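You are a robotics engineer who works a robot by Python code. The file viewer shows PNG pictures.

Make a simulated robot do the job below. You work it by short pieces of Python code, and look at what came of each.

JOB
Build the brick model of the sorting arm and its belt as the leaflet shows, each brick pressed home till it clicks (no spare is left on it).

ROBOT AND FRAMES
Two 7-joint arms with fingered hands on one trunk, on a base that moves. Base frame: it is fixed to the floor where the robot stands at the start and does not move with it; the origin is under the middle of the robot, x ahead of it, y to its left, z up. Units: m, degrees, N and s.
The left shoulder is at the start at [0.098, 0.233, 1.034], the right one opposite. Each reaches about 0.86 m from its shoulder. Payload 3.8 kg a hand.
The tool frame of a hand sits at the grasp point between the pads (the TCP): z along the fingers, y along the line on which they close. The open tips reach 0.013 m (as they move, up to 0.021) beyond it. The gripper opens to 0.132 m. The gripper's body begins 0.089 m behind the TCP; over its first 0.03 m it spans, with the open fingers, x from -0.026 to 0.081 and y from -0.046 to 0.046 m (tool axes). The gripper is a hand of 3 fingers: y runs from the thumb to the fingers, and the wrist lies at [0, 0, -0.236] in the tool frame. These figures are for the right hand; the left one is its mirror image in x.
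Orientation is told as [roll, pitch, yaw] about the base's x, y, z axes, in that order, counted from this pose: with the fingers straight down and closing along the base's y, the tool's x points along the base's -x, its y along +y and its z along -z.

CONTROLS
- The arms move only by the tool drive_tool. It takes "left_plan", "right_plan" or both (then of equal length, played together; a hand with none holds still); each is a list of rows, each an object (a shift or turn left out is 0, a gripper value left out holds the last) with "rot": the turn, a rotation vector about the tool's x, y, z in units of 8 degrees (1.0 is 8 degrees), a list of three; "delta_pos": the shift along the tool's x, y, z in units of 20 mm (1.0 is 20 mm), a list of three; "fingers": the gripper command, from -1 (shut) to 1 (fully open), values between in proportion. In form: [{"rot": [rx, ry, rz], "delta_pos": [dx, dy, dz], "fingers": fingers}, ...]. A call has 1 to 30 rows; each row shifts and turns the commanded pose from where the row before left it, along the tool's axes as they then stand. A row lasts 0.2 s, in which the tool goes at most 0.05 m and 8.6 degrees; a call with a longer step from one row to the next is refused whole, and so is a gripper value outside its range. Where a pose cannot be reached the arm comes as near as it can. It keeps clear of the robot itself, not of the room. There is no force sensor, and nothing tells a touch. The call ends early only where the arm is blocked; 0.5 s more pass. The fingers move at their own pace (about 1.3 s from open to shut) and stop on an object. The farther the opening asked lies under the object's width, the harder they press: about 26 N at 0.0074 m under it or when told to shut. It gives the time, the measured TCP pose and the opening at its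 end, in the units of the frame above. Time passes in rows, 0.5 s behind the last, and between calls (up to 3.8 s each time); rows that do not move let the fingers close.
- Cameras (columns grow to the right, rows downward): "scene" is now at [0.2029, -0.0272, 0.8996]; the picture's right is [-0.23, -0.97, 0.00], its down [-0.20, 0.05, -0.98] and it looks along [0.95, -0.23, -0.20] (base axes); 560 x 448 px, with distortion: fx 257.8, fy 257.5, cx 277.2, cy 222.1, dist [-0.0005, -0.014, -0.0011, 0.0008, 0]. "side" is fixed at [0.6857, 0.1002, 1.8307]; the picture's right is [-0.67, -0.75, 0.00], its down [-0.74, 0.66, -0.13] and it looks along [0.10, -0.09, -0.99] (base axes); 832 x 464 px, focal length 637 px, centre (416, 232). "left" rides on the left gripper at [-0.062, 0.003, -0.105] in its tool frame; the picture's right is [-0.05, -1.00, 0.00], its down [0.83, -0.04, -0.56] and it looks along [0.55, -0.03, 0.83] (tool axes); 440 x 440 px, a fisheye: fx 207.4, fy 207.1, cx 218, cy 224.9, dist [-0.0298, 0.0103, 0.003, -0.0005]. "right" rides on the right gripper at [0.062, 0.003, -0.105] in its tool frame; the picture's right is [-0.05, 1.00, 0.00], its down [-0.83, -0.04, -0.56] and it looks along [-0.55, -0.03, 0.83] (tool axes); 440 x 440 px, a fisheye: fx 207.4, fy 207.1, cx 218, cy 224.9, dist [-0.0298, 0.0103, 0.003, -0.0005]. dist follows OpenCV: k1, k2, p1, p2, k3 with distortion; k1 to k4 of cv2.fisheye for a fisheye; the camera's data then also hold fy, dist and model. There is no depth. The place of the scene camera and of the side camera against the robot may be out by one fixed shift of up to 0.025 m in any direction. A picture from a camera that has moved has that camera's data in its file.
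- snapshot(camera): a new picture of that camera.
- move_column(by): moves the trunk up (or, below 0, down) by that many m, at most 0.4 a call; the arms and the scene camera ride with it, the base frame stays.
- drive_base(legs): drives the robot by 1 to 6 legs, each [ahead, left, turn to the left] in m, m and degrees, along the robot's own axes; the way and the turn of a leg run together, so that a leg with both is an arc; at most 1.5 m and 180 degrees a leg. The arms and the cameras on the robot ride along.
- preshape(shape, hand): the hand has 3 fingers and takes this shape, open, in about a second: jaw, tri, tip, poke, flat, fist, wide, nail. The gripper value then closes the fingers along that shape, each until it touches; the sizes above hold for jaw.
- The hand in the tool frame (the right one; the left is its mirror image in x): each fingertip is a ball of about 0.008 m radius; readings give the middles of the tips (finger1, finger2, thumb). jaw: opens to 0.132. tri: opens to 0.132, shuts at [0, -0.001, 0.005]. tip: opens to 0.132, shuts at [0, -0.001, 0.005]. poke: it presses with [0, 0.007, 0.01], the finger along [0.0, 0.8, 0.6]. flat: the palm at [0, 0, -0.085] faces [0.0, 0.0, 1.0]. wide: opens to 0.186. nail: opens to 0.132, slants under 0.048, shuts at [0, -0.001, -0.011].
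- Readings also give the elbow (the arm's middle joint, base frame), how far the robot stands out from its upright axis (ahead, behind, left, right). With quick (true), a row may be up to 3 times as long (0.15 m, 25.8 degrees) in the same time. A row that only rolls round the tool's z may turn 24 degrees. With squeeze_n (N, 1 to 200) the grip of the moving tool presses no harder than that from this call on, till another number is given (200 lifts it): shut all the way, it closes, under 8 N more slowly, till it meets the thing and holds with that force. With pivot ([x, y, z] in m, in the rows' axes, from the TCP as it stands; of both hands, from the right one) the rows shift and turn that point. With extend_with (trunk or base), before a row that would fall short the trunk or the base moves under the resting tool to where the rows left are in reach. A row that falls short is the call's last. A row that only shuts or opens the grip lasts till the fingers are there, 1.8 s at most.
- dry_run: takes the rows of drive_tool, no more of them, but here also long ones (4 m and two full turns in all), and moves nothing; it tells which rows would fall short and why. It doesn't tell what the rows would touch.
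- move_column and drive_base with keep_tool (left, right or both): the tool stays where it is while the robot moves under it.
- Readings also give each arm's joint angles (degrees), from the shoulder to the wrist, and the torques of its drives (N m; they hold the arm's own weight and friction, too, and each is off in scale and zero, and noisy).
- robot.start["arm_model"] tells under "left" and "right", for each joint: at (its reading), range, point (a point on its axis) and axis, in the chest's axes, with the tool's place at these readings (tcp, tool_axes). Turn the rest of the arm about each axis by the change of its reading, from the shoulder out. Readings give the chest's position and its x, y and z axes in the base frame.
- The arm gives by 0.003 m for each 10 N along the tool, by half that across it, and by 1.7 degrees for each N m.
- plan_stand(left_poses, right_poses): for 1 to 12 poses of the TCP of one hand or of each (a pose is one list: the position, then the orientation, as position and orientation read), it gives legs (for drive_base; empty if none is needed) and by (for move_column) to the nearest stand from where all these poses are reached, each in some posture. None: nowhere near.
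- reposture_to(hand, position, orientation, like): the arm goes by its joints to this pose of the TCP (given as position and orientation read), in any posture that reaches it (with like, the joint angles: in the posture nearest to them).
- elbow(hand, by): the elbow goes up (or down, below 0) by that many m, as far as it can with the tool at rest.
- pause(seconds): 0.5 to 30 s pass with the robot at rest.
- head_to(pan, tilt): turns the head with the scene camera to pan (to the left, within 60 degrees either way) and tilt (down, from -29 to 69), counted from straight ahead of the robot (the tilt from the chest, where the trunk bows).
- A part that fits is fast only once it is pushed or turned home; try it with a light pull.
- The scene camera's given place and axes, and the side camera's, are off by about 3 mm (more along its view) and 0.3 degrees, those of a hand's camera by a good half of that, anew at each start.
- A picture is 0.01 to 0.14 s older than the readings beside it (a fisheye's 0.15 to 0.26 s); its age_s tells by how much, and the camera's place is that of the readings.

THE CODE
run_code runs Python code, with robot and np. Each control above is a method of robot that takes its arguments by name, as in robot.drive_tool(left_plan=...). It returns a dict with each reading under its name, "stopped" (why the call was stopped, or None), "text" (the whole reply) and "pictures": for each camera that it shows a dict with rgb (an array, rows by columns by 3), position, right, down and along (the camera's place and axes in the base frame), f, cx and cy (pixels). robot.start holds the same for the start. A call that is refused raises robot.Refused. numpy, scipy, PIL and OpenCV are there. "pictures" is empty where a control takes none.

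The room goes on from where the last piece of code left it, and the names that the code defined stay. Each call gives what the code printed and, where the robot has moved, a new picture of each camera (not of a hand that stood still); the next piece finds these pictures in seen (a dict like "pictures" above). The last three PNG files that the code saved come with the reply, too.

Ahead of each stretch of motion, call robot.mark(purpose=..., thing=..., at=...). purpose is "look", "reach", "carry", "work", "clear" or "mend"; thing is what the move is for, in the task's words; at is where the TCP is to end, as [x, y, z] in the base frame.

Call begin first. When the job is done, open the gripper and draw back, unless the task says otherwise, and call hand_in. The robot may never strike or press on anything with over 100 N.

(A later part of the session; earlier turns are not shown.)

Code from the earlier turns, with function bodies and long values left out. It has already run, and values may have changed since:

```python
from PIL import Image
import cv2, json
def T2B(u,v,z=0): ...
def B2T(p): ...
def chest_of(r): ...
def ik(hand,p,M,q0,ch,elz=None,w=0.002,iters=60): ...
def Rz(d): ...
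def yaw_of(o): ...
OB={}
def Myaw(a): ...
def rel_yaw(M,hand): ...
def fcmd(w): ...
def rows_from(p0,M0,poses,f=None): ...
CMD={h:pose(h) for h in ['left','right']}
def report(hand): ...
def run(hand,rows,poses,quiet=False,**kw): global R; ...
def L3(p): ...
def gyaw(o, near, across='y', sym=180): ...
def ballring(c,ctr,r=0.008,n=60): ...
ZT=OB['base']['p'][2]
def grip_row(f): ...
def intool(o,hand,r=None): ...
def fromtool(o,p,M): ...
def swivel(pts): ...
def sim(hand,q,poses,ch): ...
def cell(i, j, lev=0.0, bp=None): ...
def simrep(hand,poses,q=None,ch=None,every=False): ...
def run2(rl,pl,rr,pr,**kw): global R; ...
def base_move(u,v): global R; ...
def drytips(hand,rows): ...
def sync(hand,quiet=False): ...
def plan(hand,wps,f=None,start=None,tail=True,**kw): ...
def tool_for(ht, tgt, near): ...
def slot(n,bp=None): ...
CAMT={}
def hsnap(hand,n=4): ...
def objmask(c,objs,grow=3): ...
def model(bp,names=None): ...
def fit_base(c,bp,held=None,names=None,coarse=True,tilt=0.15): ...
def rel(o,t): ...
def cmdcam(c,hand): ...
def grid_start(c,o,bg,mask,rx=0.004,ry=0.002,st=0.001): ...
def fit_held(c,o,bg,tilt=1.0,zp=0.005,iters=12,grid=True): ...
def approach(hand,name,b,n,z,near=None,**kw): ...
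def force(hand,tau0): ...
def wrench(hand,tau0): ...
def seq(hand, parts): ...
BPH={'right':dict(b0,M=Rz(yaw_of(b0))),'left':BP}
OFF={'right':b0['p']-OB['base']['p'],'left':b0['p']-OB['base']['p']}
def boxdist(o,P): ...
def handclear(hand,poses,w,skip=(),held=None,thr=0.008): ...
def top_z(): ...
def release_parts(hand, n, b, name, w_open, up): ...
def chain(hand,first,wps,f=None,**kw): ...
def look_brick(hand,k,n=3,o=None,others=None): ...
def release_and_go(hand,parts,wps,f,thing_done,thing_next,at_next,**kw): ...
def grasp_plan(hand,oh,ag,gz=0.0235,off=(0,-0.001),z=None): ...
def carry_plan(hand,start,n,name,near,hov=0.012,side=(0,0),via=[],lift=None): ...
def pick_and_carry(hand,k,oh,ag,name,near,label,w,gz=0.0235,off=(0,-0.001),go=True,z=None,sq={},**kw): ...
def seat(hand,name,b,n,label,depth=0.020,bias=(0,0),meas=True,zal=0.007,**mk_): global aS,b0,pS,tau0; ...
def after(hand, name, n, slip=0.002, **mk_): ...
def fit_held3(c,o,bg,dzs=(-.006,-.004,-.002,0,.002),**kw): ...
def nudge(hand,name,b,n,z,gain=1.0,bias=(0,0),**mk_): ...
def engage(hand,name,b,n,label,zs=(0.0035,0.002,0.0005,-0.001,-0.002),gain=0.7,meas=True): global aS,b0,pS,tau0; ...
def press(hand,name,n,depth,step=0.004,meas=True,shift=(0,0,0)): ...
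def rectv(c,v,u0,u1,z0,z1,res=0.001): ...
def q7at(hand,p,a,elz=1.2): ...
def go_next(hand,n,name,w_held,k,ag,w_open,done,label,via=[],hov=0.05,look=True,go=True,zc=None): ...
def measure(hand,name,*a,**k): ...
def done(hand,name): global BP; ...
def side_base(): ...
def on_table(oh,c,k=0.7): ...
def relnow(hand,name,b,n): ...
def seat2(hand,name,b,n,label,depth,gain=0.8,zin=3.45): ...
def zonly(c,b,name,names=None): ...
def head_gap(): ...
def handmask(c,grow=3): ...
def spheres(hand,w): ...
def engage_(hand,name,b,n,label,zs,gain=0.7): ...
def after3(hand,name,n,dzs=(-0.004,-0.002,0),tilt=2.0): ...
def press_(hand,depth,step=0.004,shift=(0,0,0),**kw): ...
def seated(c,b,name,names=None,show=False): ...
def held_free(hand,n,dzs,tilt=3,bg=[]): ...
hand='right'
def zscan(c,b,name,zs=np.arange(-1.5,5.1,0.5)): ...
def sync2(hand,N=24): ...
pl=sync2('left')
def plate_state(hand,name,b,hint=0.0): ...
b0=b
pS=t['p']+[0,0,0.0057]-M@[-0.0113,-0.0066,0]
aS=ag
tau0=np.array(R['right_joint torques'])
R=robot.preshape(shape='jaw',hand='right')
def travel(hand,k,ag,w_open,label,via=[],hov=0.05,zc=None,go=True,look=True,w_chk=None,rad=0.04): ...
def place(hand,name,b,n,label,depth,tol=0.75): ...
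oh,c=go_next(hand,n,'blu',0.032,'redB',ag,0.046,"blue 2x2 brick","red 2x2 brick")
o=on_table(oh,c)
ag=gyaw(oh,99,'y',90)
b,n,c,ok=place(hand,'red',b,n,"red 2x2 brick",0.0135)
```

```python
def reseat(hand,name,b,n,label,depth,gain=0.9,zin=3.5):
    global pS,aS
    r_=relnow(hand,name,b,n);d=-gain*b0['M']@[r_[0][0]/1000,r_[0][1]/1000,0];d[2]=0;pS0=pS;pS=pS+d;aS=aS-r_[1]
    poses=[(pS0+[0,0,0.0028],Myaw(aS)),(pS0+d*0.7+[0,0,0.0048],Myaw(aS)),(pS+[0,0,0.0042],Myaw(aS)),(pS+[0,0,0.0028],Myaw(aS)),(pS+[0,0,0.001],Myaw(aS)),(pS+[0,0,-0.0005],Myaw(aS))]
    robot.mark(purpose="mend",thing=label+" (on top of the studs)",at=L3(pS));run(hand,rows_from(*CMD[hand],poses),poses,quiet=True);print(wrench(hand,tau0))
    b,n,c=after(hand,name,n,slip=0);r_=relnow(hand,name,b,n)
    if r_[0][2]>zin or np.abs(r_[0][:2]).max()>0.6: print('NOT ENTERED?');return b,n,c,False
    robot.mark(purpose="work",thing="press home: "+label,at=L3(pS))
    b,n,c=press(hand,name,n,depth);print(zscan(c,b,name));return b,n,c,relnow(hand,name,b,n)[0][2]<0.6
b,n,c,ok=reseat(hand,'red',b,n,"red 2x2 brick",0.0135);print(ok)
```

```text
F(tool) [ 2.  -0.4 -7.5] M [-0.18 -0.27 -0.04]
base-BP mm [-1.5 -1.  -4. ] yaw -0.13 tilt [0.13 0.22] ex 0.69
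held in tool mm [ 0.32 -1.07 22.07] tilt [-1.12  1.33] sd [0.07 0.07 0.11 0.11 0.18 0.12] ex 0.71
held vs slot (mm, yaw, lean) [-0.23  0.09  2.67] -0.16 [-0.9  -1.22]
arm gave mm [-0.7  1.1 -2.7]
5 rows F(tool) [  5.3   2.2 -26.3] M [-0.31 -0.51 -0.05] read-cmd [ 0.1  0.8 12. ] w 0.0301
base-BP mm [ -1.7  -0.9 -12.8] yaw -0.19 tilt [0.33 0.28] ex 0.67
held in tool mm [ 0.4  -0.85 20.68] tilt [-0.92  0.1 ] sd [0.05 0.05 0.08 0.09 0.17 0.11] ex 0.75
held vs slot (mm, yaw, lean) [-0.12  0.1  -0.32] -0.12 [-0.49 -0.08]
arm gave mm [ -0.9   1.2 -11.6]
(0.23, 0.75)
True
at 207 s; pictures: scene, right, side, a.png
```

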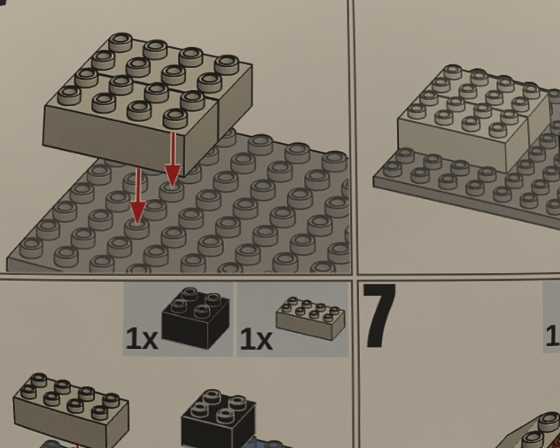

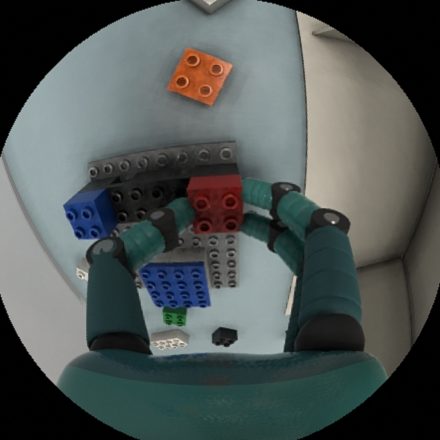

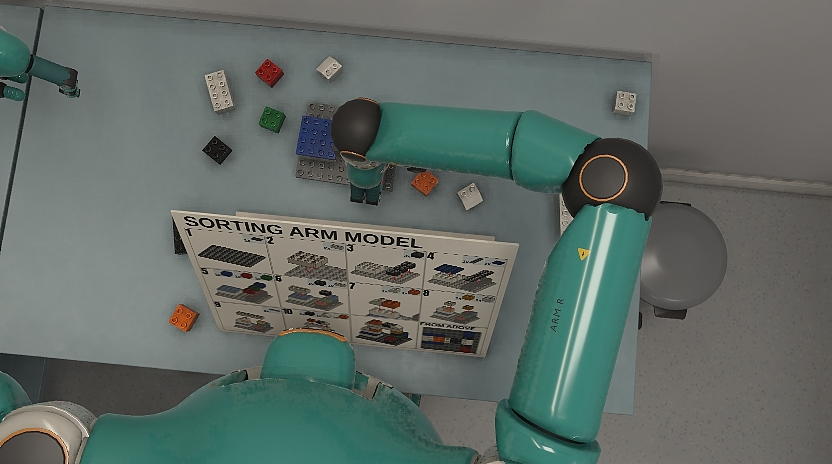

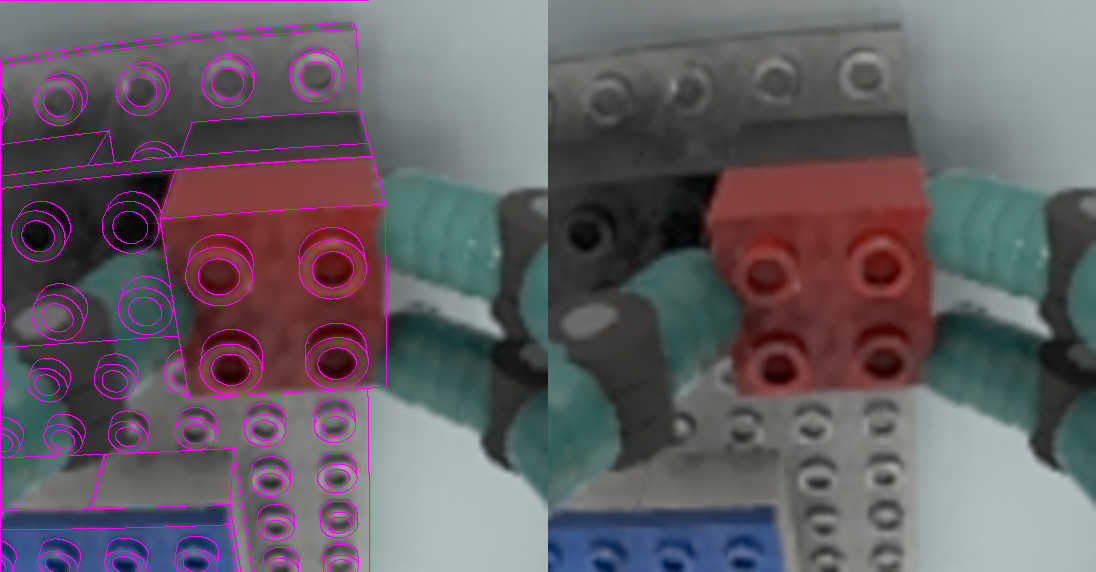

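```python
done(hand,'red')
p0,M0=CMD['right']
for k in ['green','k3','wA','slA']:
    for near in (0,90):
        a_=gyaw(OB[k],near,'y',90);o=OB[k]
        rows,poses=plan('right',[(p0+[0,0,0.05],87),(o['p']+[0,0,0.09],a_),(o['p']+[0,0,0.022],a_)]);print(k,round(a_),end=' ');simrep('right',poses)
```

```text
green -16 right 20 rows; min clear [ 65.  64. 118.] end [ 65.  64. 201.] max e 0.0 end elbow [0.4031 0.226  1.1342] swivel 27 q [ 109.   -4. -102.   31.  -67.   73.  160.] margin [54. 19. 45. 29. 80. 40. 10.]
green 74 right 12 rows; min clear [ 59.  58. 118.] end [ 59.  58. 201.] max e 0.0 end elbow [0.4003 0.2268 1.1279] swivel 20 q [107.  -4. -96.  31. -74.  75.  71.] margin [56. 19. 47. 29. 80. 38. 87.]
k3 -33 right 22 rows; min clear [ 59.  25. 118.] end [ 59.  25. 163.] max e 36.1 end elbow [0.4684 0.1676 1.1024] swivel -72 q [ 111.  -23. -147.    5.  -18.   77.  172.] margin [42.  0.  0.  3. 80. 38.  0.]
k3 57 right 14 rows; min clear [ 65.  29. 118.] end [ 65.  29. 143.] max e 5.1 end elbow [0.4696 0.1697 1.1145] swivel 17 q [108. -20. -93.  16. -75.  77.  90.] margin [54.  1. 47.  9. 80. 35. 72.]
wA 23 right 15 rows; min clear [ 51.  39. 118.] end [ 51.  39. 182.] max e 74.2 end elbow [0.442  0.1957 1.116 ] swivel 15 q [107. -13. -91.  18. -76.  76. 119.] margin [56. 10. 47. 16. 80. 33. 53.]
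wA 113 right 15 rows; min clear [ 49.  36. 118.] end [ 49.  36. 182.] max e 74.0 end elbow [0.4432 0.194  1.1129] swivel 11 q [106. -14. -88.  17. -81.  77.  29.] margin [57.  9. 47. 15. 80. 32. 87.]
slA -39 right 22 rows; min clear [ 57.  61. 118.] end [ 57.  61. 273.] max e 24.3 end elbow [0.3591 0.2463 1.1225] swivel 21 q [104.   4. -97.  23. -71.  74. 169.] margin [56. 22. 46.  9. 80. 32.  3.]
slA 51 right 13 rows; min clear [ 35.  34. 118.] end [ 35.  34. 274.] max e 24.8 end elbow [0.4064 0.2186 1.1039] swivel -15 q [102.  -7. -91.   2. -75.  79.  68.] margin [57. 16. 47.  0. 80. 32. 87.]
at 207 s; pictures: none, as the robot has not moved
```

```python
print(CAMT)
CMD['left']=(pl[0],Myaw(rel_yaw(pl[1],'left')));p0,M0=CMD['left'];print(B2T(p0),rel_yaw(M0,'left'))
BPH['left']=dict(BPH['right']);OFF['left']=np.array([0.,0,0])
t=slot('grn',BPH['left'])
for near,ap in ((-16,-3),(-106,-3),(74,-3)):
    a_=gyaw(OB['green'],near,'y',90);o=OB['green']
    r1,p1=plan('left',[(o['p']+[0,0,0.09],a_),(o['p']+[0,0,0.022],a_)]);print(round(a_),end=' ');q,_=simrep('left',p1)
    r2,p2=plan('left',[(o['p']+[0,0,0.1],a_),(t['p']+[0,0,0.06],ap),(t['p']+[0,0,0.0],ap)],start=p1[-1]);simrep('left',p2,q=q)
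```

```text
{'left': {'position': array([-0.0616,  0.0033, -0.1055]), 'right': array([-0.0509, -0.9987, -0.0016]), 'down': array([ 0.8305, -0.0414, -0.5554]), 'along': array([ 0.5547, -0.0296,  0.8316])}, 'right': {'position': array([ 0.0616,  0.0033, -0.1055]), 'right': array([-0.0508,  0.9987,  0.0004]), 'down': array([-0.8308, -0.042 , -0.555 ]), 'along': array([-0.5543, -0.0285,  0.8318])}}
[0.8394 0.3602 1.0604] -0.3109657091281406
-16 left 14 rows; min clear [174. 135. 185.] end [174. 135. 201.] max e 0.0 end elbow [0.8495 0.237  1.1212] swivel 5 q [ 88.  48. -78.  87. -96.  78. -48.] margin [ 72.  61.  69.  43.  68.  17. 117.]
left 13 rows; min clear [ 71.  78. 168.] end [ 71.  78. 168.] max e 0.0 end elbow [0.7068 0.2678 1.1156] swivel 1 q [ 96.  24. -80.  76. -96.  81. -20.] margin [ 71.  47.  67.  54.  68.  29. 124.]
-106 left 19 rows; min clear [173. 134. 184.] end [173. 134. 201.] max e 0.0 end elbow [0.8502 0.2358 1.115 ] swivel 3 q [  86.   48.  -76.   87.  -97.   79. -139.] margin [72. 60. 71. 43. 67. 17. 33.]
left 20 rows; min clear [ 65.  72. 168.] end [ 65.  72. 168.] max e 0.0 end elbow [0.7077 0.2661 1.105 ] swivel -2 q [ 94.  23. -76.  76. -99.  83. -21.] margin [72. 46. 71. 54. 65. 27. 34.]
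74 left 15 rows; min clear [175. 136. 184.] end [175. 136. 201.] max e 0.0 end elbow [0.8485 0.2385 1.129 ] swivel 7 q [ 89.  49. -81.  87. -94.  76.  42.] margin [ 72.  60.  66.  43.  70.  17. 121.]
left 17 rows; min clear [ 76.  82. 168.] end [ 76.  82. 168.] max e 0.0 end elbow [0.7057 0.2689 1.1231] swivel 4 q [ 97.  24. -82.  76. -94.  79. -20.] margin [ 69.  47.  65.  54.  70.  31. 130.]
at 207 s; pictures: none, as the robot has not moved
```

```python
hand='right';parts,p0,a0=release_parts('right',n,None,'red',0.046,0)
rows,poses=seq('right',parts);robot.mark(purpose="clear",thing="red 2x2 brick",at=L3(poses[-1][0]));run('right',rows,poses,quiet=True)
zc=top_z()+0.035;PARK_R=T2B(0.2,0.39,zc+0.01)
rr,pr=plan('right',[(np.r_[p0[:2],zc],a0),(PARK_R,60)],rad=0.022)
ag=gyaw(OB['green'],-16,'y',90);o=OB['green']
rl,pl_=plan('left',[(o['p']+[0,0,0.10],ag),(o['p']+[0,0,0.055],ag)],f=fcmd(0.046),rad=0.05)
simrep('right',pr);handclear('right',pr,0.046);simrep('left',pl_);handclear('left',pl_,0.046)
m=max(len(pr),len(pl_));print('hand gap',min(np.linalg.norm(pr[min(i,len(pr)-1)][0]-pl_[min(i,len(pl_)-1)][0]) for i in range(m)))
robot.mark(purpose="reach",thing="green 2x2 brick",at=L3(o['p']+[0,0,0.023]));run2(rl,pl_,rr,pr)
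hand='left';q=np.array(R['left_joint angles']);ch=chest_of(R)
for dz in (0.05,0.07,0.09):
    q1,e,eo,pts=ik('left',*CMD['left'],q,ch,elz=R['left_elbow'][2]+dz);print(dz,np.round(q1),swivel(pts))
    t=slot('grn',BPH['left']);r2,p2=plan('left',[(o['p']+[0,0,0.1],ag),(t['p']+[0,0,0.06],-3),(t['p']+[0,0,0.005],-3)]);simrep('left',p2,q=q1)
```

```text
right 12 rows; min clear [150. 118. 118.] end [232. 173. 178.] max e 0.0 end elbow [0.0189 0.178  1.2422] swivel 25 q [ 109.   72. -103.  101.  -78.   68.   76.] margin [57. 63. 44. 38. 81. 47. 86.]
  hand clear mm: {'red': np.float64(5.2)}
left 13 rows; min clear [181. 142. 184.] end [181. 142. 201.] max e 0.0 end elbow [0.8543 0.2382 1.1384] swivel 4 q [ 90.  51. -77.  90. -93.  81. -48.] margin [ 72.  60.  70.  43.  71.  17. 117.]
  hand clear mm: {}
hand gap 0.40262407721061344
left T [0.6195 0.4171 0.8533] yaw -15.9 err mm [-0.2 -0.1 -0.2] rot err [-0.1  0.3 -0.2] w 0.0452 stopped None
  q [89.8, 50.0, -76.3, 89.3, -93.7, 81.4, -47.5] elbow [0.8527 0.2361 1.1345] clear [0.18  0.142 0.201] chest [0.6136, 0.342, 1.155] t 211.5
  tips [[-0.0118, 0.0311, 0.005], [0.0125, 0.0313, 0.0052], [-0.0002, -0.032, 0.0038]] tau [16.49, 5.34, 6.59, 0.43, -0.01, -0.1, 0.11]
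right T [0.2016 0.3903 0.8983] yaw 60.0 err mm [1.4 0.9 0.4] rot err [ 0.2  0.1 -0. ] w 0.0455 stopped None
  q [108.3, 72.2, -103.0, 100.6, -78.3, 67.6, 76.5] elbow [0.0203 0.1764 1.2417] clear [0.231 0.173 0.178] chest [0.6136, 0.342, 1.155] t 211.5
  tips [[0.0119, 0.0313, 0.0047], [-0.0122, 0.0312, 0.0052], [-0.0004, -0.0324, 0.0037]] tau [13.2, 2.72, 4.56, -0.99, -0.19, 0.07, 0.11]
0.05 [100.  51. -92.  90. -85.  71. -48.] 17.56046827372085
left 12 rows; min clear [103. 109. 168.] end [103. 109. 168.] max e 0.0 end elbow [0.6977 0.2736 1.1636] swivel 16 q [105.  25. -93.  77. -85.  71. -20.] margin [ 62.  48.  54.  53.  79.  40. 124.]
0.07 [ 105.   51. -100.   90.  -80.   66.  -48.] 23.64290132281132
left 12 rows; min clear [116. 120. 168.] end [116. 120. 168.] max e 0.0 end elbow [0.6895 0.2729 1.1836] swivel 23 q [109.  24. -99.  77. -79.  67. -21.] margin [ 57.  47.  48.  53.  84.  44. 123.]
0.09 [ 110.   50. -107.   89.  -76.   62.  -50.] 30.043385058929516
left 12 rows; min clear [130. 128. 168.] end [130. 128. 168.] max e 0.0 end elbow [0.6787 0.2706 1.2034] swivel 31 q [ 113.   23. -106.   77.  -73.   62.  -22.] margin [ 53.  46.  40.  53.  89.  49. 122.]
at 212 s; pictures: scene, right, left, side
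```

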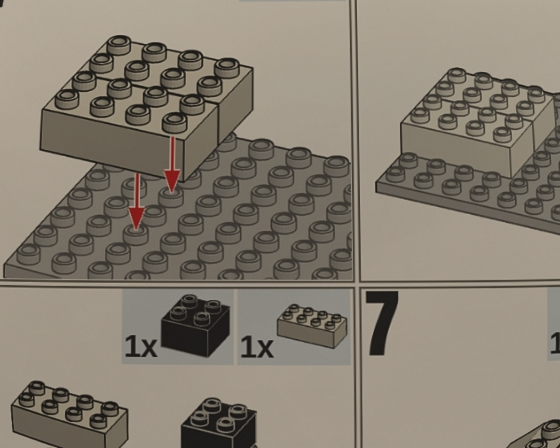

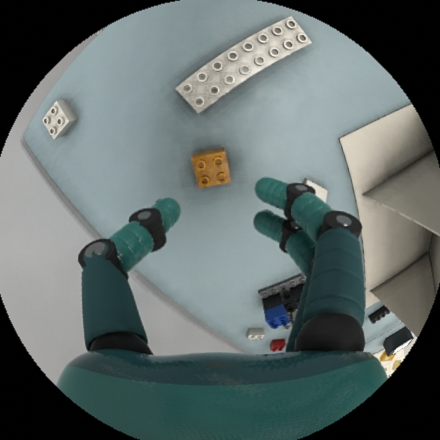

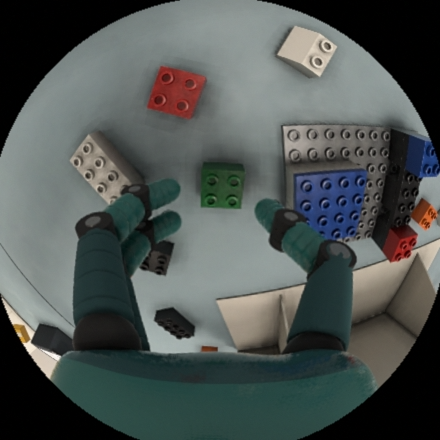

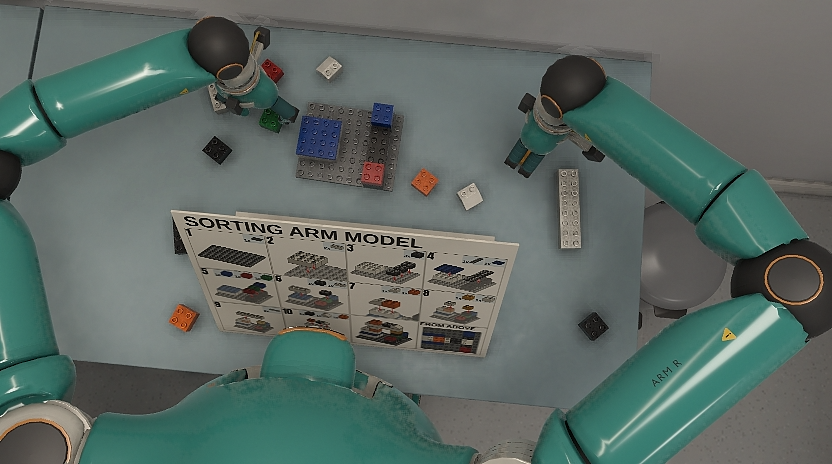

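```python
R=robot.elbow(hand='left',by=0.075);report('left');sync2('left')
oh,c=look_brick('left','green')
bL,s1,e1=fit_base(c,BPH['left']);print('base L-R',np.round((bL['p']-BPH['right']['p'])*1000,1),yaw_of(bL)-yaw_of(BPH['right']),np.round(np.degrees(bL['M'][:2,2]),2),e1)
for k in ['bp','kp','red','blu','w2']: print(k,seated(c,bL,k))
ims=[]
for h in ('left','right'):
    cc=hsnap(h,2);p,M=CMD[h];sc=6;im=cv2.resize(cc['rgb'],None,fx=sc,fy=sc,interpolation=cv2.INTER_CUBIC)
    for t in cc['tips']:
        cv2.polylines(im,[np.round((ballring(cc,M@t+p,0.008)+.5)*sc-.5).astype(np.int32)],True,(255,0,255),1)
    ims.append(im[160*sc:260*sc,130*sc:310*sc])
Image.fromarray(np.concatenate(ims,0)).save('b.png')
```

```text
left T [0.6195 0.4174 0.8537] yaw -15.9 err mm [ 0.1 -0.3  0.2] rot err [-0.1  0.2 -0.2] w 0.0452 stopped None
  q [109.0, 50.0, -105.1, 89.6, -77.0, 63.2, -48.9] elbow [0.8286 0.2481 1.2173] clear [0.197 0.156 0.201] chest [0.6133, 0.3411, 1.155] t 212.8
  tips [[-0.0118, 0.0311, 0.005], [0.0125, 0.0313, 0.0052], [-0.0002, -0.032, 0.0038]] tau [16.23, 4.11, 5.94, -1.52, 0.09, 0.04, 0.02]
left 24 cmd shift [-0.2  0.1 -0.2] rot [-0.01  0.07  0.02] sd [0.17 0.12 0.27]
green seen-expected mm [-2.9 -0.5 -0.3] dyaw -0.43 ex [0.64] z 0.7982
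base L-R [0.3 3.4 1.8] 0.09543487248234328 [-0.02  0.2 ] 0.69
bp z -0.04 corners [-0.19 -0.17  0.1   0.08] ex 0.83
kp z 0.11 corners [-0.18  0.27  0.4  -0.05] ex 0.68
red z 0.12 corners [0.15 0.1  0.08 0.13] ex 0.64
blu z 0.07 corners [ 0.1  -0.05  0.03  0.18] ex 0.47
w2 z 0.78 corners [0.63 1.28 0.93 0.28] ex 0.81
at 213 s; pictures: scene, side, a.png, b.png
```

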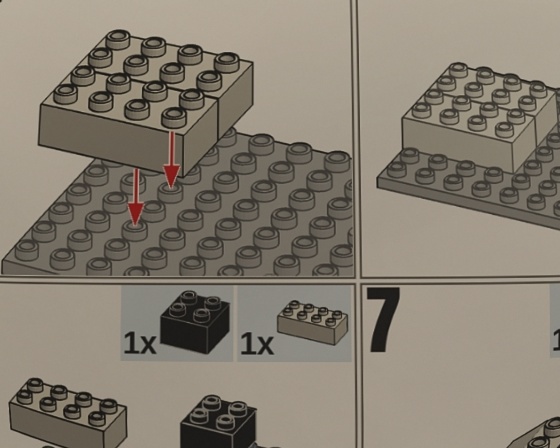

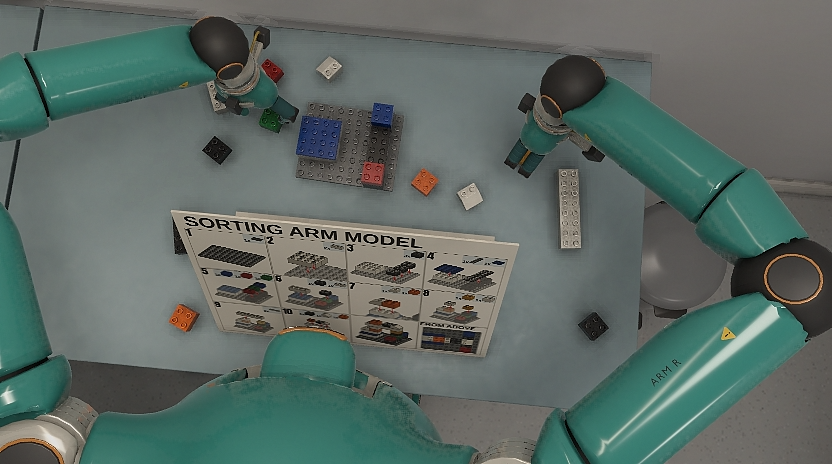

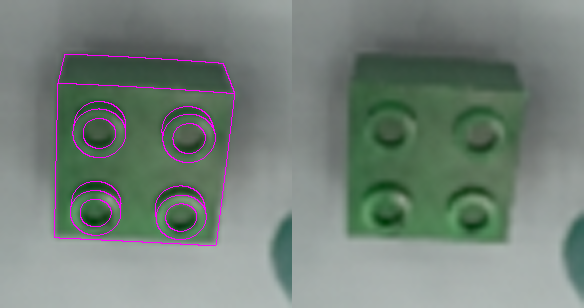

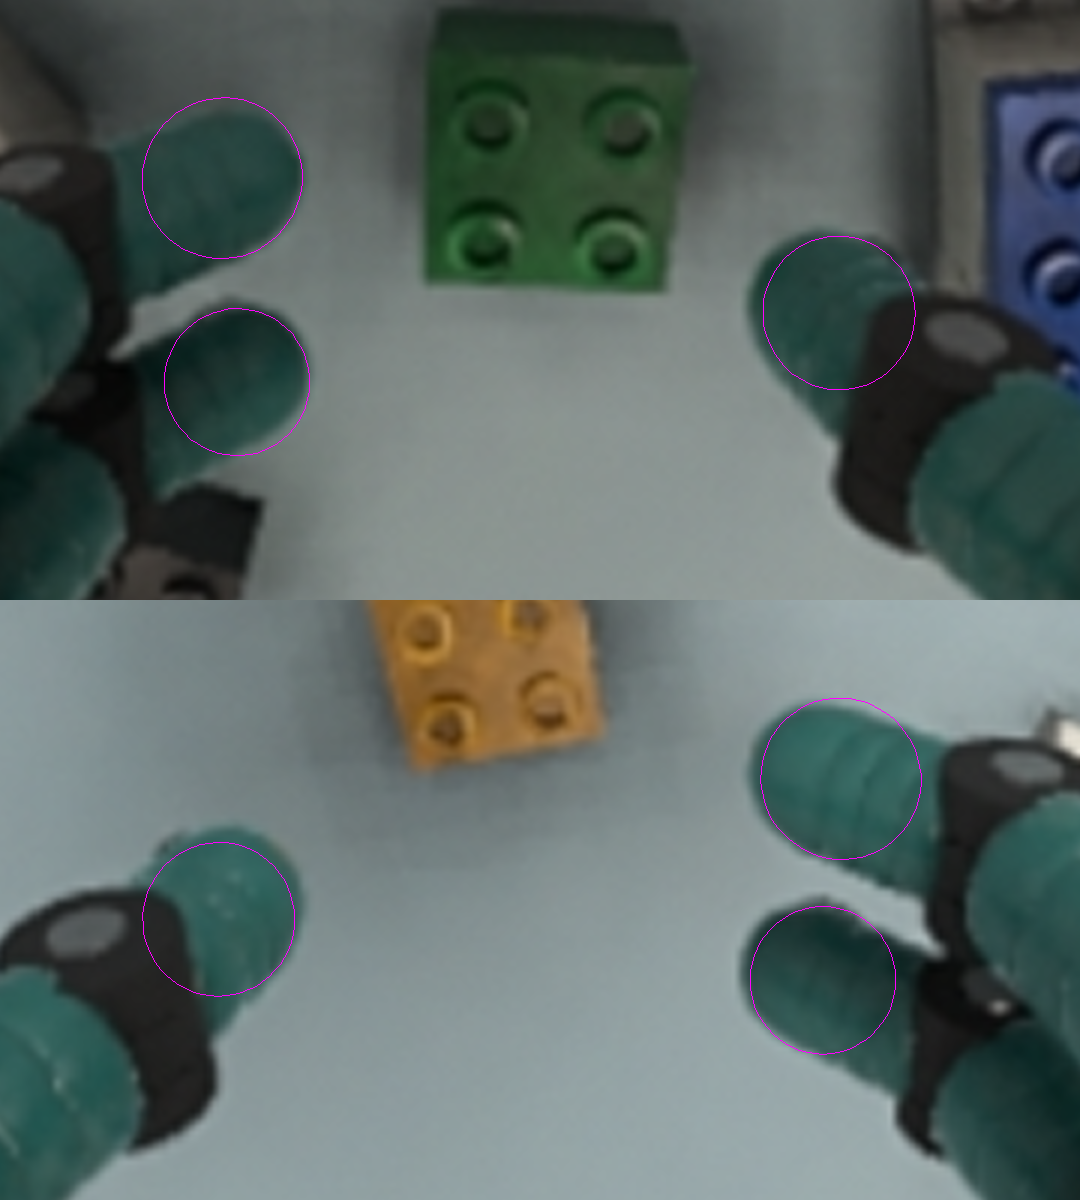

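```python
hand='left';OFF['left']=np.array([-0.003,-0.0005,0]);BPH['left']=dict(bL,M=Rz(yaw_of(bL)),p=bL['p']-[0,0,0.0005])
o=on_table(oh,c);ag=gyaw(oh,-16,'y',90)
ok=pick_and_carry(hand,'green',o,ag,'grn',-3,"green 2x2 brick",0.032,gz=0.0228,off=(0,-0.0004),z=ZT,hov=0.0085)
if ok: b,n,c=measure(hand,'grn',BPH[hand])
```

```text
hand clear mm: {'w2': np.float64(4.4), 'bp': np.float64(2.2)}
left 17 rows; min clear [142. 140. 165.] end [142. 140. 165.] max e 0.0 end elbow [0.6896 0.2704 1.2163] swivel 29 q [ 114.   26. -103.   80.  -73.   65.  -21.] margin [ 53.  49.  41.  53.  85.  48. 123.]
  hand clear mm: {'kp': np.float64(4.5)}
width 0.0278
left T [0.4393 0.3815 0.862 ] yaw -3.6 err mm [0.2 0.8 0.4] rot err [ 0.1  -0.1   0.17] w 0.0278 stopped None
  q [114.2, 26.0, -102.2, 80.2, -73.9, 65.2, -21.2] elbow [0.6923 0.2718 1.2145] clear [0.142 0.139 0.164] chest [0.6131, 0.3411, 1.155] t 217.7
  tips [[-0.0118, 0.0208, 0.0055], [0.0115, 0.0212, 0.0051], [0.0004, -0.0212, 0.0031]] tau [17.41, 5.62, 5.86, -1.86, -0.05, -0.14, 0.07]
base-BP mm [-0.4  3.1 -1.8] yaw 0.33 tilt [-0.06 -0.39] ex 0.57
held in tool mm [ 0.78  0.67 21.21] tilt [0.2  0.67] sd [0.09 0.09 0.14 0.14 0.14 0.2 ] ex 0.65
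held vs slot (mm, yaw, lean) [-2.01 -0.94 12.69] -0.32 [-0.96 -0.46]
at 218 s; pictures: scene, left, side, a.png
```

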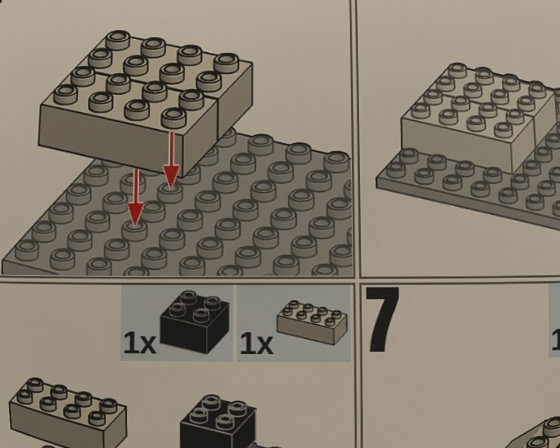

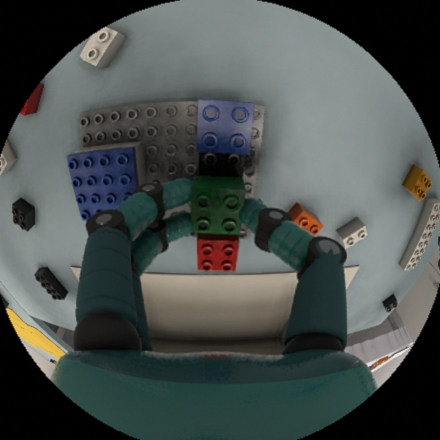

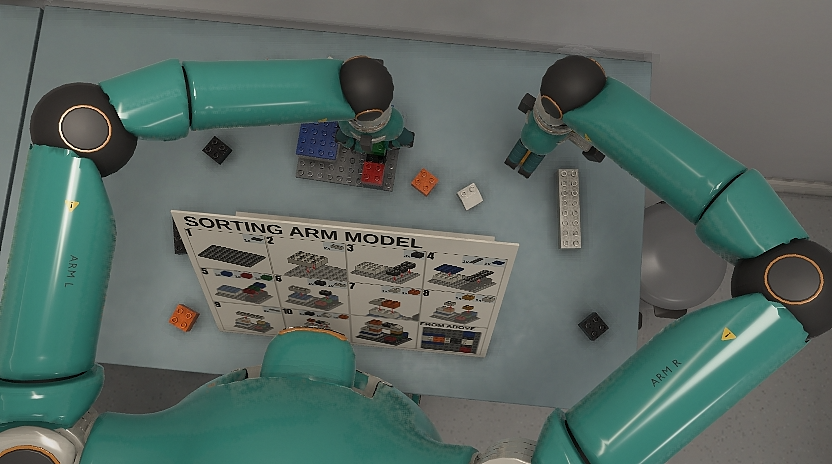

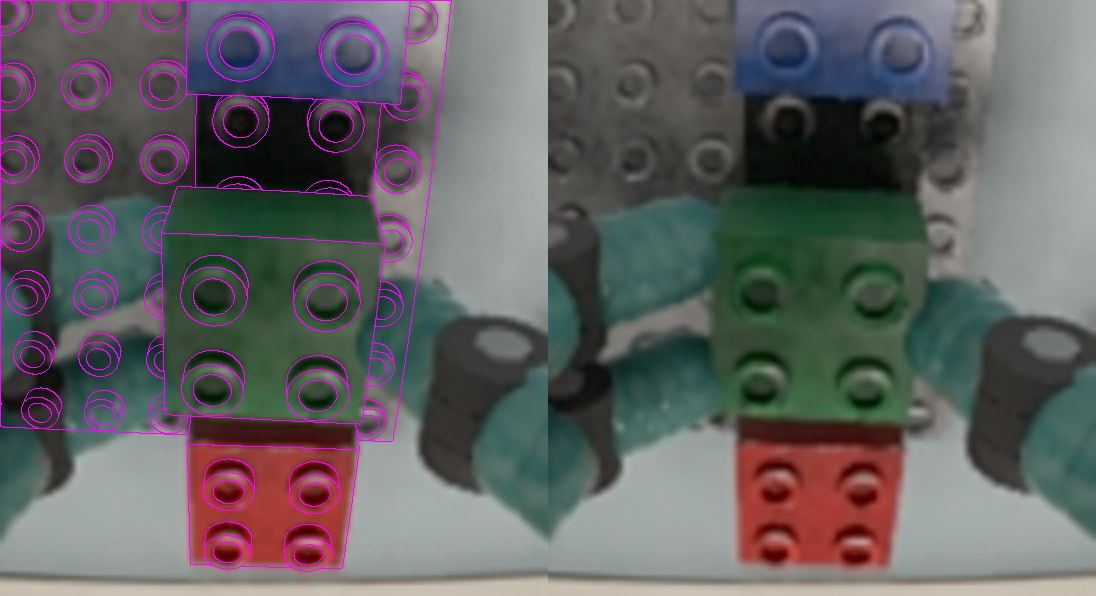

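```python
b,n,c,ok=place(hand,'grn',b,n,"green 2x2 brick",0.0135)
```

```text
step [ 1.98  0.92 -7.39] 4 rows
base-BP mm [-0.5  3.3 -0.2] yaw 0.25 tilt [-0.01 -0.5 ] ex 0.56
held in tool mm [ 0.97  1.03 21.25] tilt [-0.13 -0.13] sd [0.11 0.11 0.16 0.14 0.16 0.21] ex 0.54
held vs slot (mm, yaw, lean) [-0.39 -0.    3.7 ] -0.27 [-0.19 -0.24]
HOLD
at 219 s; pictures: scene, left, side
```

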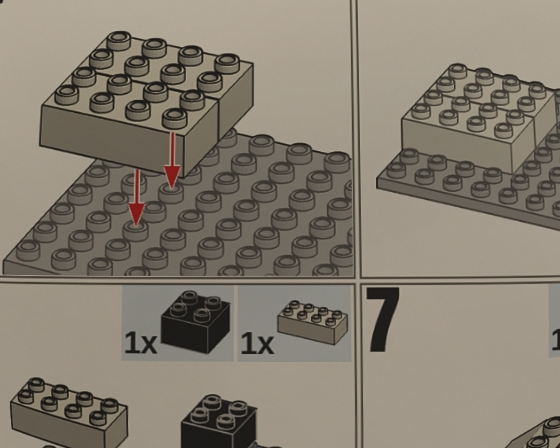

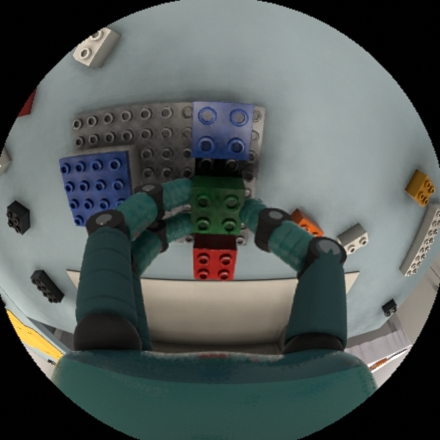

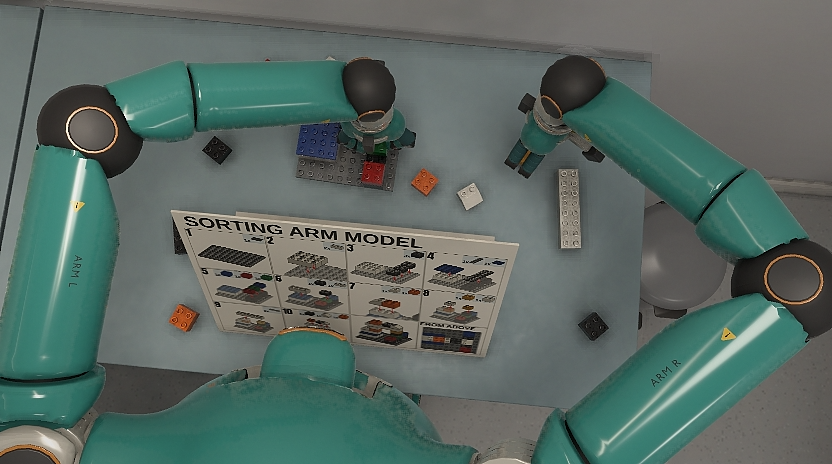

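```python
def seat3(hand,name,b,n,label,depth,gain=0.8,zin=3.45):
    z=relnow(hand,name,b,n)[0][2]/1000
    zs=([z-0.0012] if z>0.0054 else [])+([0.0043] if z>0.0045 else [])+([0.0035] if z>0.0036 else [])+[0.002,0.0005,-0.0005]
    b,n,c=engage(hand,name,b,n,label,zs=zs,gain=gain);r_=relnow(hand,name,b,n)
    if r_[0][2]>zin or np.abs(r_[0][:2]).max()>0.6: print('NOT ENTERED?');return b,n,c,False
    b,n,c=press(hand,name,n,depth);return b,n,c,relnow(hand,name,b,n)[0][2]<0.6
def place(hand,name,b,n,label,depth,tol=0.75,z=0.0053):
    b,n,c=nudge(hand,name,b,n,z,show=False);r_=relnow(hand,name,b,n)
    if np.abs(r_[0][:2]).max()>tol or abs(r_[1])>1.0 or not 2.5<r_[0][2]<7.0: print('HOLD');return b,n,c,False
    b,n,c,ok=seat3(hand,name,b,n,label,depth);print('ok',ok,zscan(c,b,name));return b,n,c,ok
b,n,c,ok=seat3(hand,'grn',b,n,"green 2x2 brick",0.0135);print(ok,zscan(c,b,'grn'))
```

```text
4 rows F(tool) [ 1.5  2.8 -7.4] M [ 0.22 -0.24 -0.05] read-cmd [-0.5 -0.   3.3]
base-BP mm [-0.9  3.4 -3.3] yaw 0.53 tilt [ 0.06 -0.56] ex 0.59
held in tool mm [ 1.04  0.83 20.66] tilt [-0.51  0.82] sd [0.11 0.12 0.15 0.14 0.18 0.23] ex 0.57
held vs slot (mm, yaw, lean) [-0.07 -0.02  3.17] -0.26 [-1.14  0.05]
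arm gave mm [-0.4  0.2 -3.1]
5 rows F(tool) [  6.1   4.  -28.7] M [ 0.26 -0.26 -0.05] read-cmd [-0.3 -0.6 12.1] w 0.0291
base-BP mm [ -0.7   3.9 -12. ] yaw 0.54 tilt [ 0.25 -0.61] ex 0.59
held in tool mm [ 1.2   1.4  19.29] tilt [-0.72 -0.57] sd [0.09 0.09 0.12 0.13 0.15 0.21] ex 0.56
held vs slot (mm, yaw, lean) [-0.15 -0.01  0.19] -0.17 [0.37 0.08]
arm gave mm [ -0.2   0.6 -11.8]
True (0.15, 0.61)
at 221 s; pictures: scene, left, side, a.png
```

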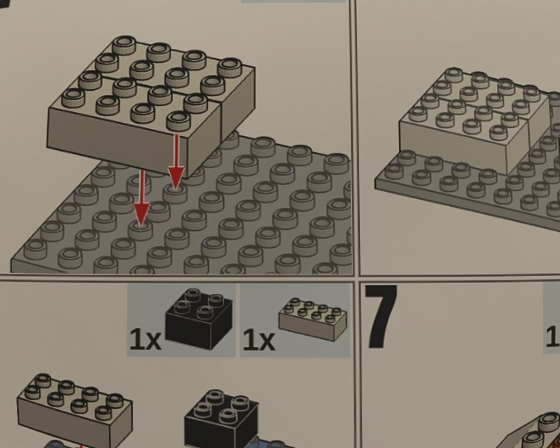

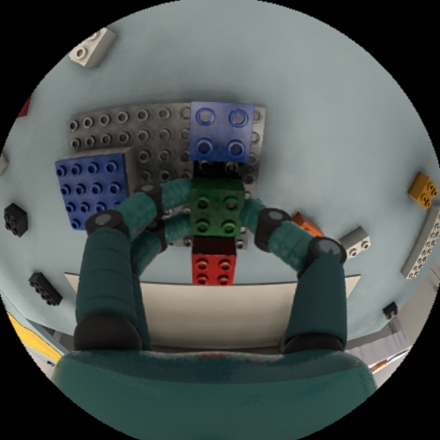

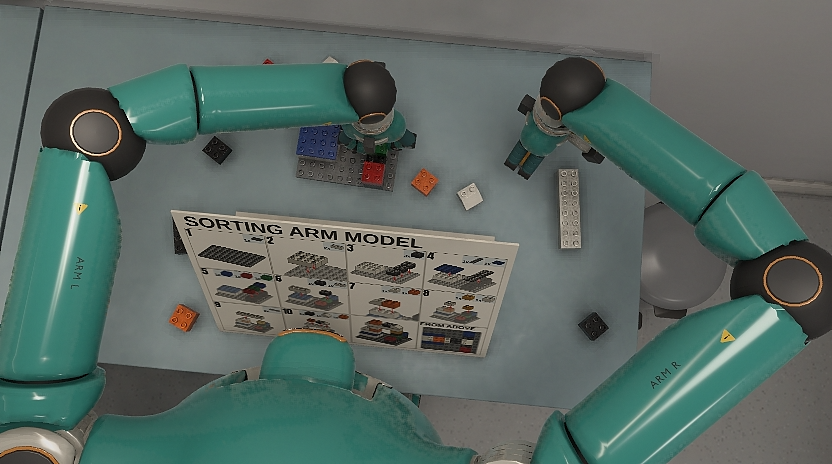

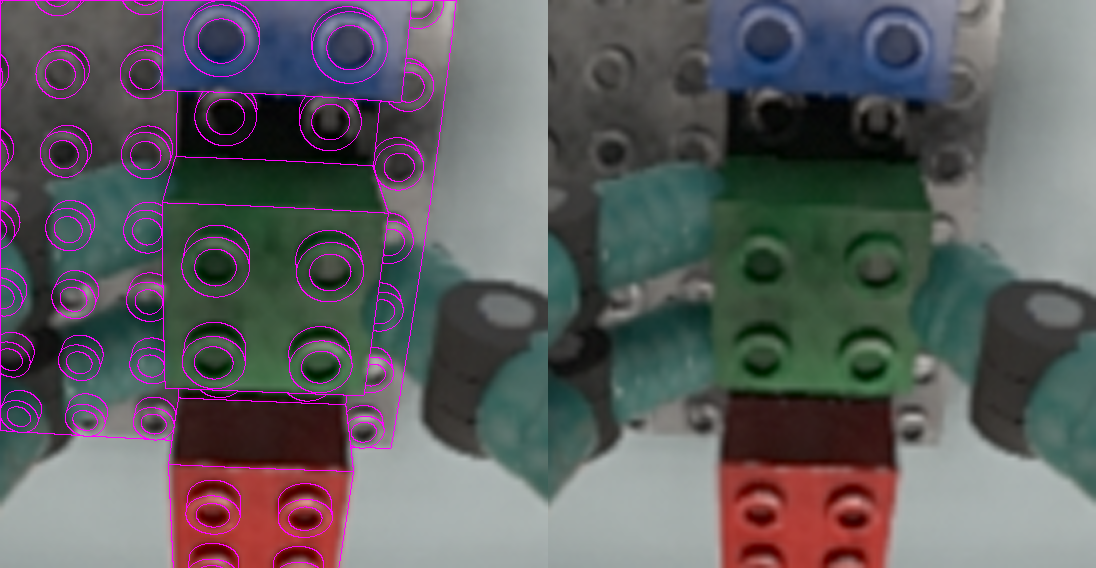

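```python
done(hand,'grn');ag=gyaw(OB['k3'],-33,'y',90)
oh,c=go_next(hand,n,'grn',0.032,'k3',ag,0.046,"green 2x2 brick","black 2x2 brick")
```

```text
left 16 rows; min clear [129. 129. 143.] end [244. 141. 145.] max e 0.0 end elbow [0.9066 0.1966 1.2312] swivel 29 q [ 108.   66. -108.  107.  -84.   60.  -64.] margin [ 55.  47.  39.  36.  80.  48. 107.]
  hand clear mm: {'grn': np.float64(5.7)}
left T [0.6997 0.3569 0.8491] yaw -33.1 err mm [ 0.3 -1.   0.6] rot err [ 0.1  -0.1  -0.02] w 0.0461 stopped None
  q [107.3, 66.7, -107.5, 107.6, -84.3, 60.1, -63.9] elbow [0.9095 0.1971 1.233 ] clear [0.243 0.141 0.146] chest [0.6142, 0.342, 1.1543] t 225.1
  tips [[-0.0116, 0.0313, 0.006], [0.0123, 0.0309, 0.0052], [-0.0001, -0.0312, 0.0043]] tau [13.93, 3.15, 5.86, -0.56, -0.07, -0.09, 0.1]
k3 seen-expected mm [-0.6  0.6 -3.3] dyaw 0.32 ex [0.76] z 0.7952
at 225 s; pictures: scene, left, side, a.png
```

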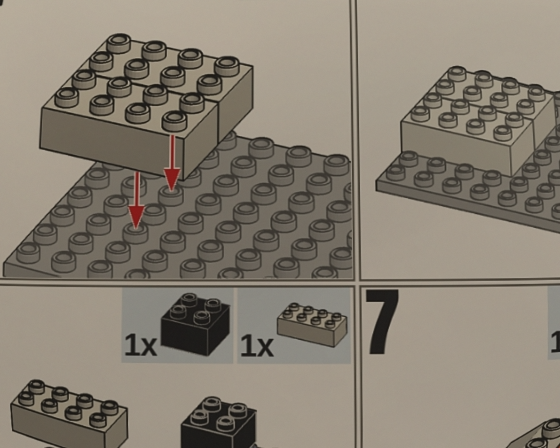

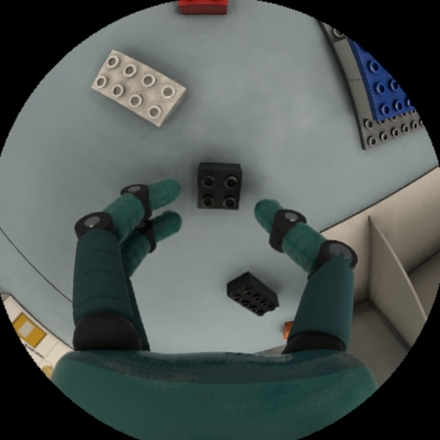

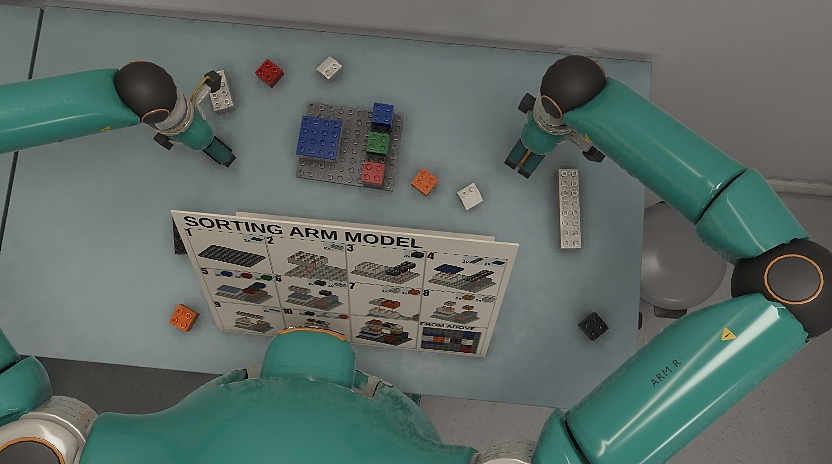

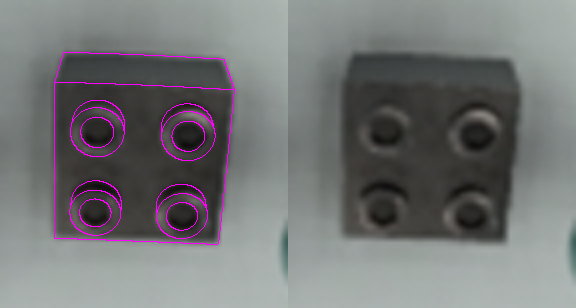

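```python
o=on_table(oh,c);ag=gyaw(oh,-33,'y',90)
ok=pick_and_carry(hand,'k3',o,ag,'k6',-3,"black 2x2 brick",0.032,gz=0.0225,off=(0,0.0004),z=ZT,hov=0.0075)
if ok: b,n,c=measure(hand,'k6',BPH[hand])
```

```text
hand clear mm: {}
left 19 rows; min clear [148. 136. 143.] end [148. 147. 165.] max e 0.0 end elbow [0.6915 0.269  1.2244] swivel 28 q [ 116.   26. -101.   80.  -72.   67.  -21.] margin [ 52.  49.  38.  35.  77.  46. 108.]
  hand clear mm: {'grn': np.float64(3.5)}
width 0.0283
left T [0.4359 0.3814 0.8772] yaw -3.4 err mm [-1.1 -0.7 -0.8] rot err [ 0.   -0.2   0.12] w 0.0283 stopped None
  q [115.9, 26.3, -102.1, 80.2, -72.1, 66.1, -21.3] elbow [0.6925 0.2705 1.2274] clear [0.149 0.148 0.165] chest [0.6142, 0.3419, 1.1542] t 230.4
  tips [[-0.0121, 0.0209, 0.0048], [0.0122, 0.021, 0.0053], [-0.0001, -0.0216, 0.0023]] tau [16.8, 6.19, 5.45, -1.93, -0.09, -0.07, 0.05]
base-BP mm [0.  0.2 0.1] yaw 0.07 tilt [ 0.08 -0.33] ex 0.57
held in tool mm [-0.59  0.6  23.84] tilt [0.53 0.49] sd [0.08 0.08 0.11 0.12 0.16 0.19] ex 0.73
held vs slot (mm, yaw, lean) [-0.19  0.34  5.46] -0.36 [-0.64 -0.84]
at 230 s; pictures: scene, left, side, a.png
```

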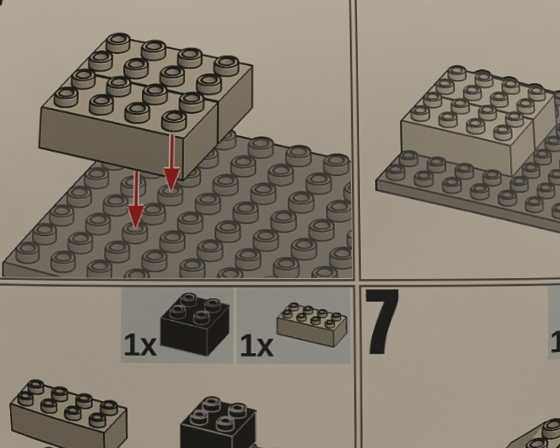

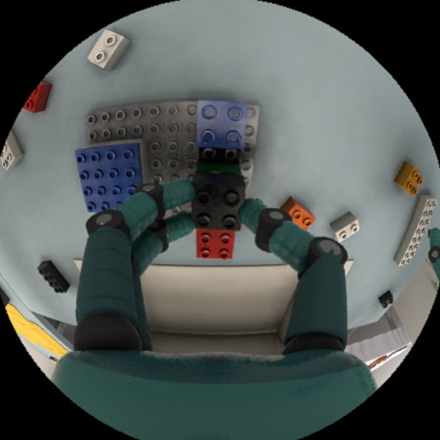

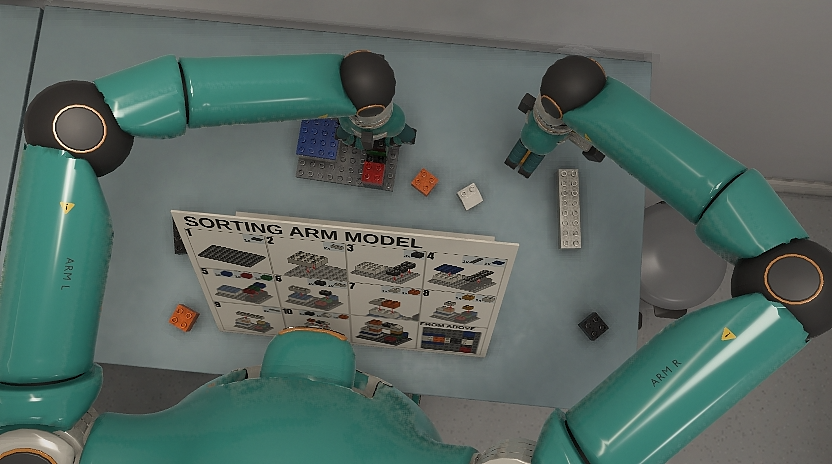

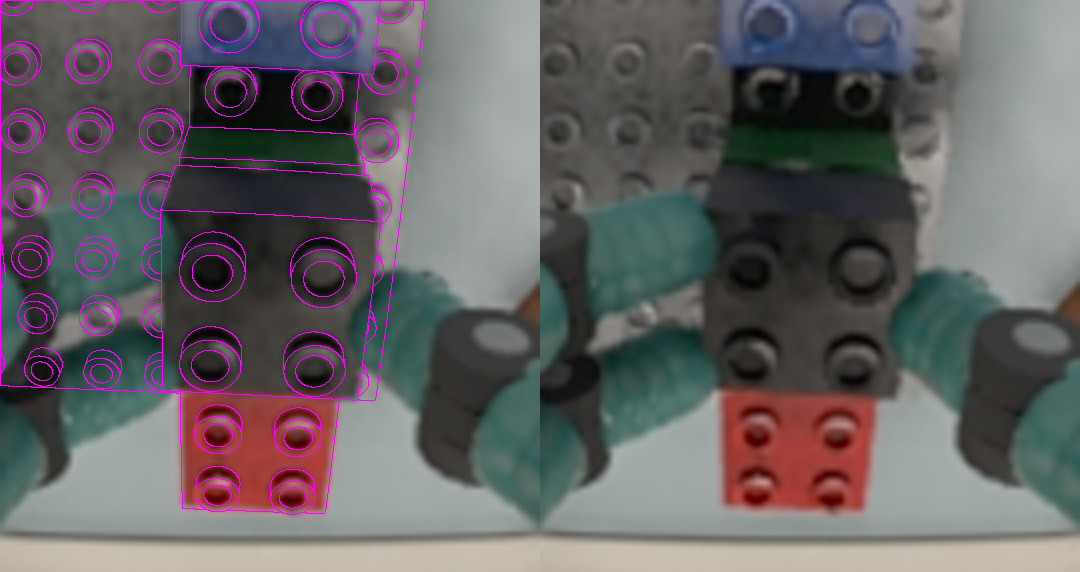

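```python
def debias(hand,n,dz):
    # dark bricks read a little too far from the camera: slide the estimate back along the line of sight
    d=n['p']-[0,0,0.015]-CAMT[hand]['position'];return dict(n,p=n['p']-d/d[2]*dz)
n=debias(hand,n,0.0006);print(relnow(hand,'k6',b,n))
b,n,c,ok=seat3(hand,'k6',b,n,"black 2x2 brick",0.0135,zin=3.0);print(ok,zscan(c,b,'k6'))
```

```text
(array([-0.21,  0.66,  6.07]), np.float64(-0.36), array([-0.64, -0.84]))
6 rows F(tool) [ 0.7  2.9 -7.8] M [ 0.37 -0.03  0.07] read-cmd [-1.   0.2  4. ]
base-BP mm [-0.   0.2 -3.5] yaw -0.14 tilt [ 0.07 -0.39] ex 0.57
held in tool mm [-0.25  0.54 23.55] tilt [0.08 0.78] sd [0.07 0.08 0.11 0.15 0.2  0.2 ] ex 0.67
held vs slot (mm, yaw, lean) [-0.07 -0.36  2.84] 0.37 [-0.97 -0.43]
arm gave mm [-0.1 -0.  -3.6]
5 rows F(tool) [  1.5   2.8 -25.6] M [-0.02  0.39  0.11] read-cmd [-0.1  0.3 12. ] w 0.0288
base-BP mm [  0.    0.8 -12.2] yaw -0.24 tilt [ 0.2 -0.6] ex 0.57
held in tool mm [-0.06  1.05 21.74] tilt [-0.94 -0.67] sd [0.09 0.09 0.14 0.14 0.19 0.18] ex 0.7
held vs slot (mm, yaw, lean) [-0.19 -0.23  0.36] 0.04 [0.43 0.35]
arm gave mm [ -0.    0.6 -12.3]
True (0.54, 0.69)
at 233 s; pictures: scene, left, side, a.png
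```

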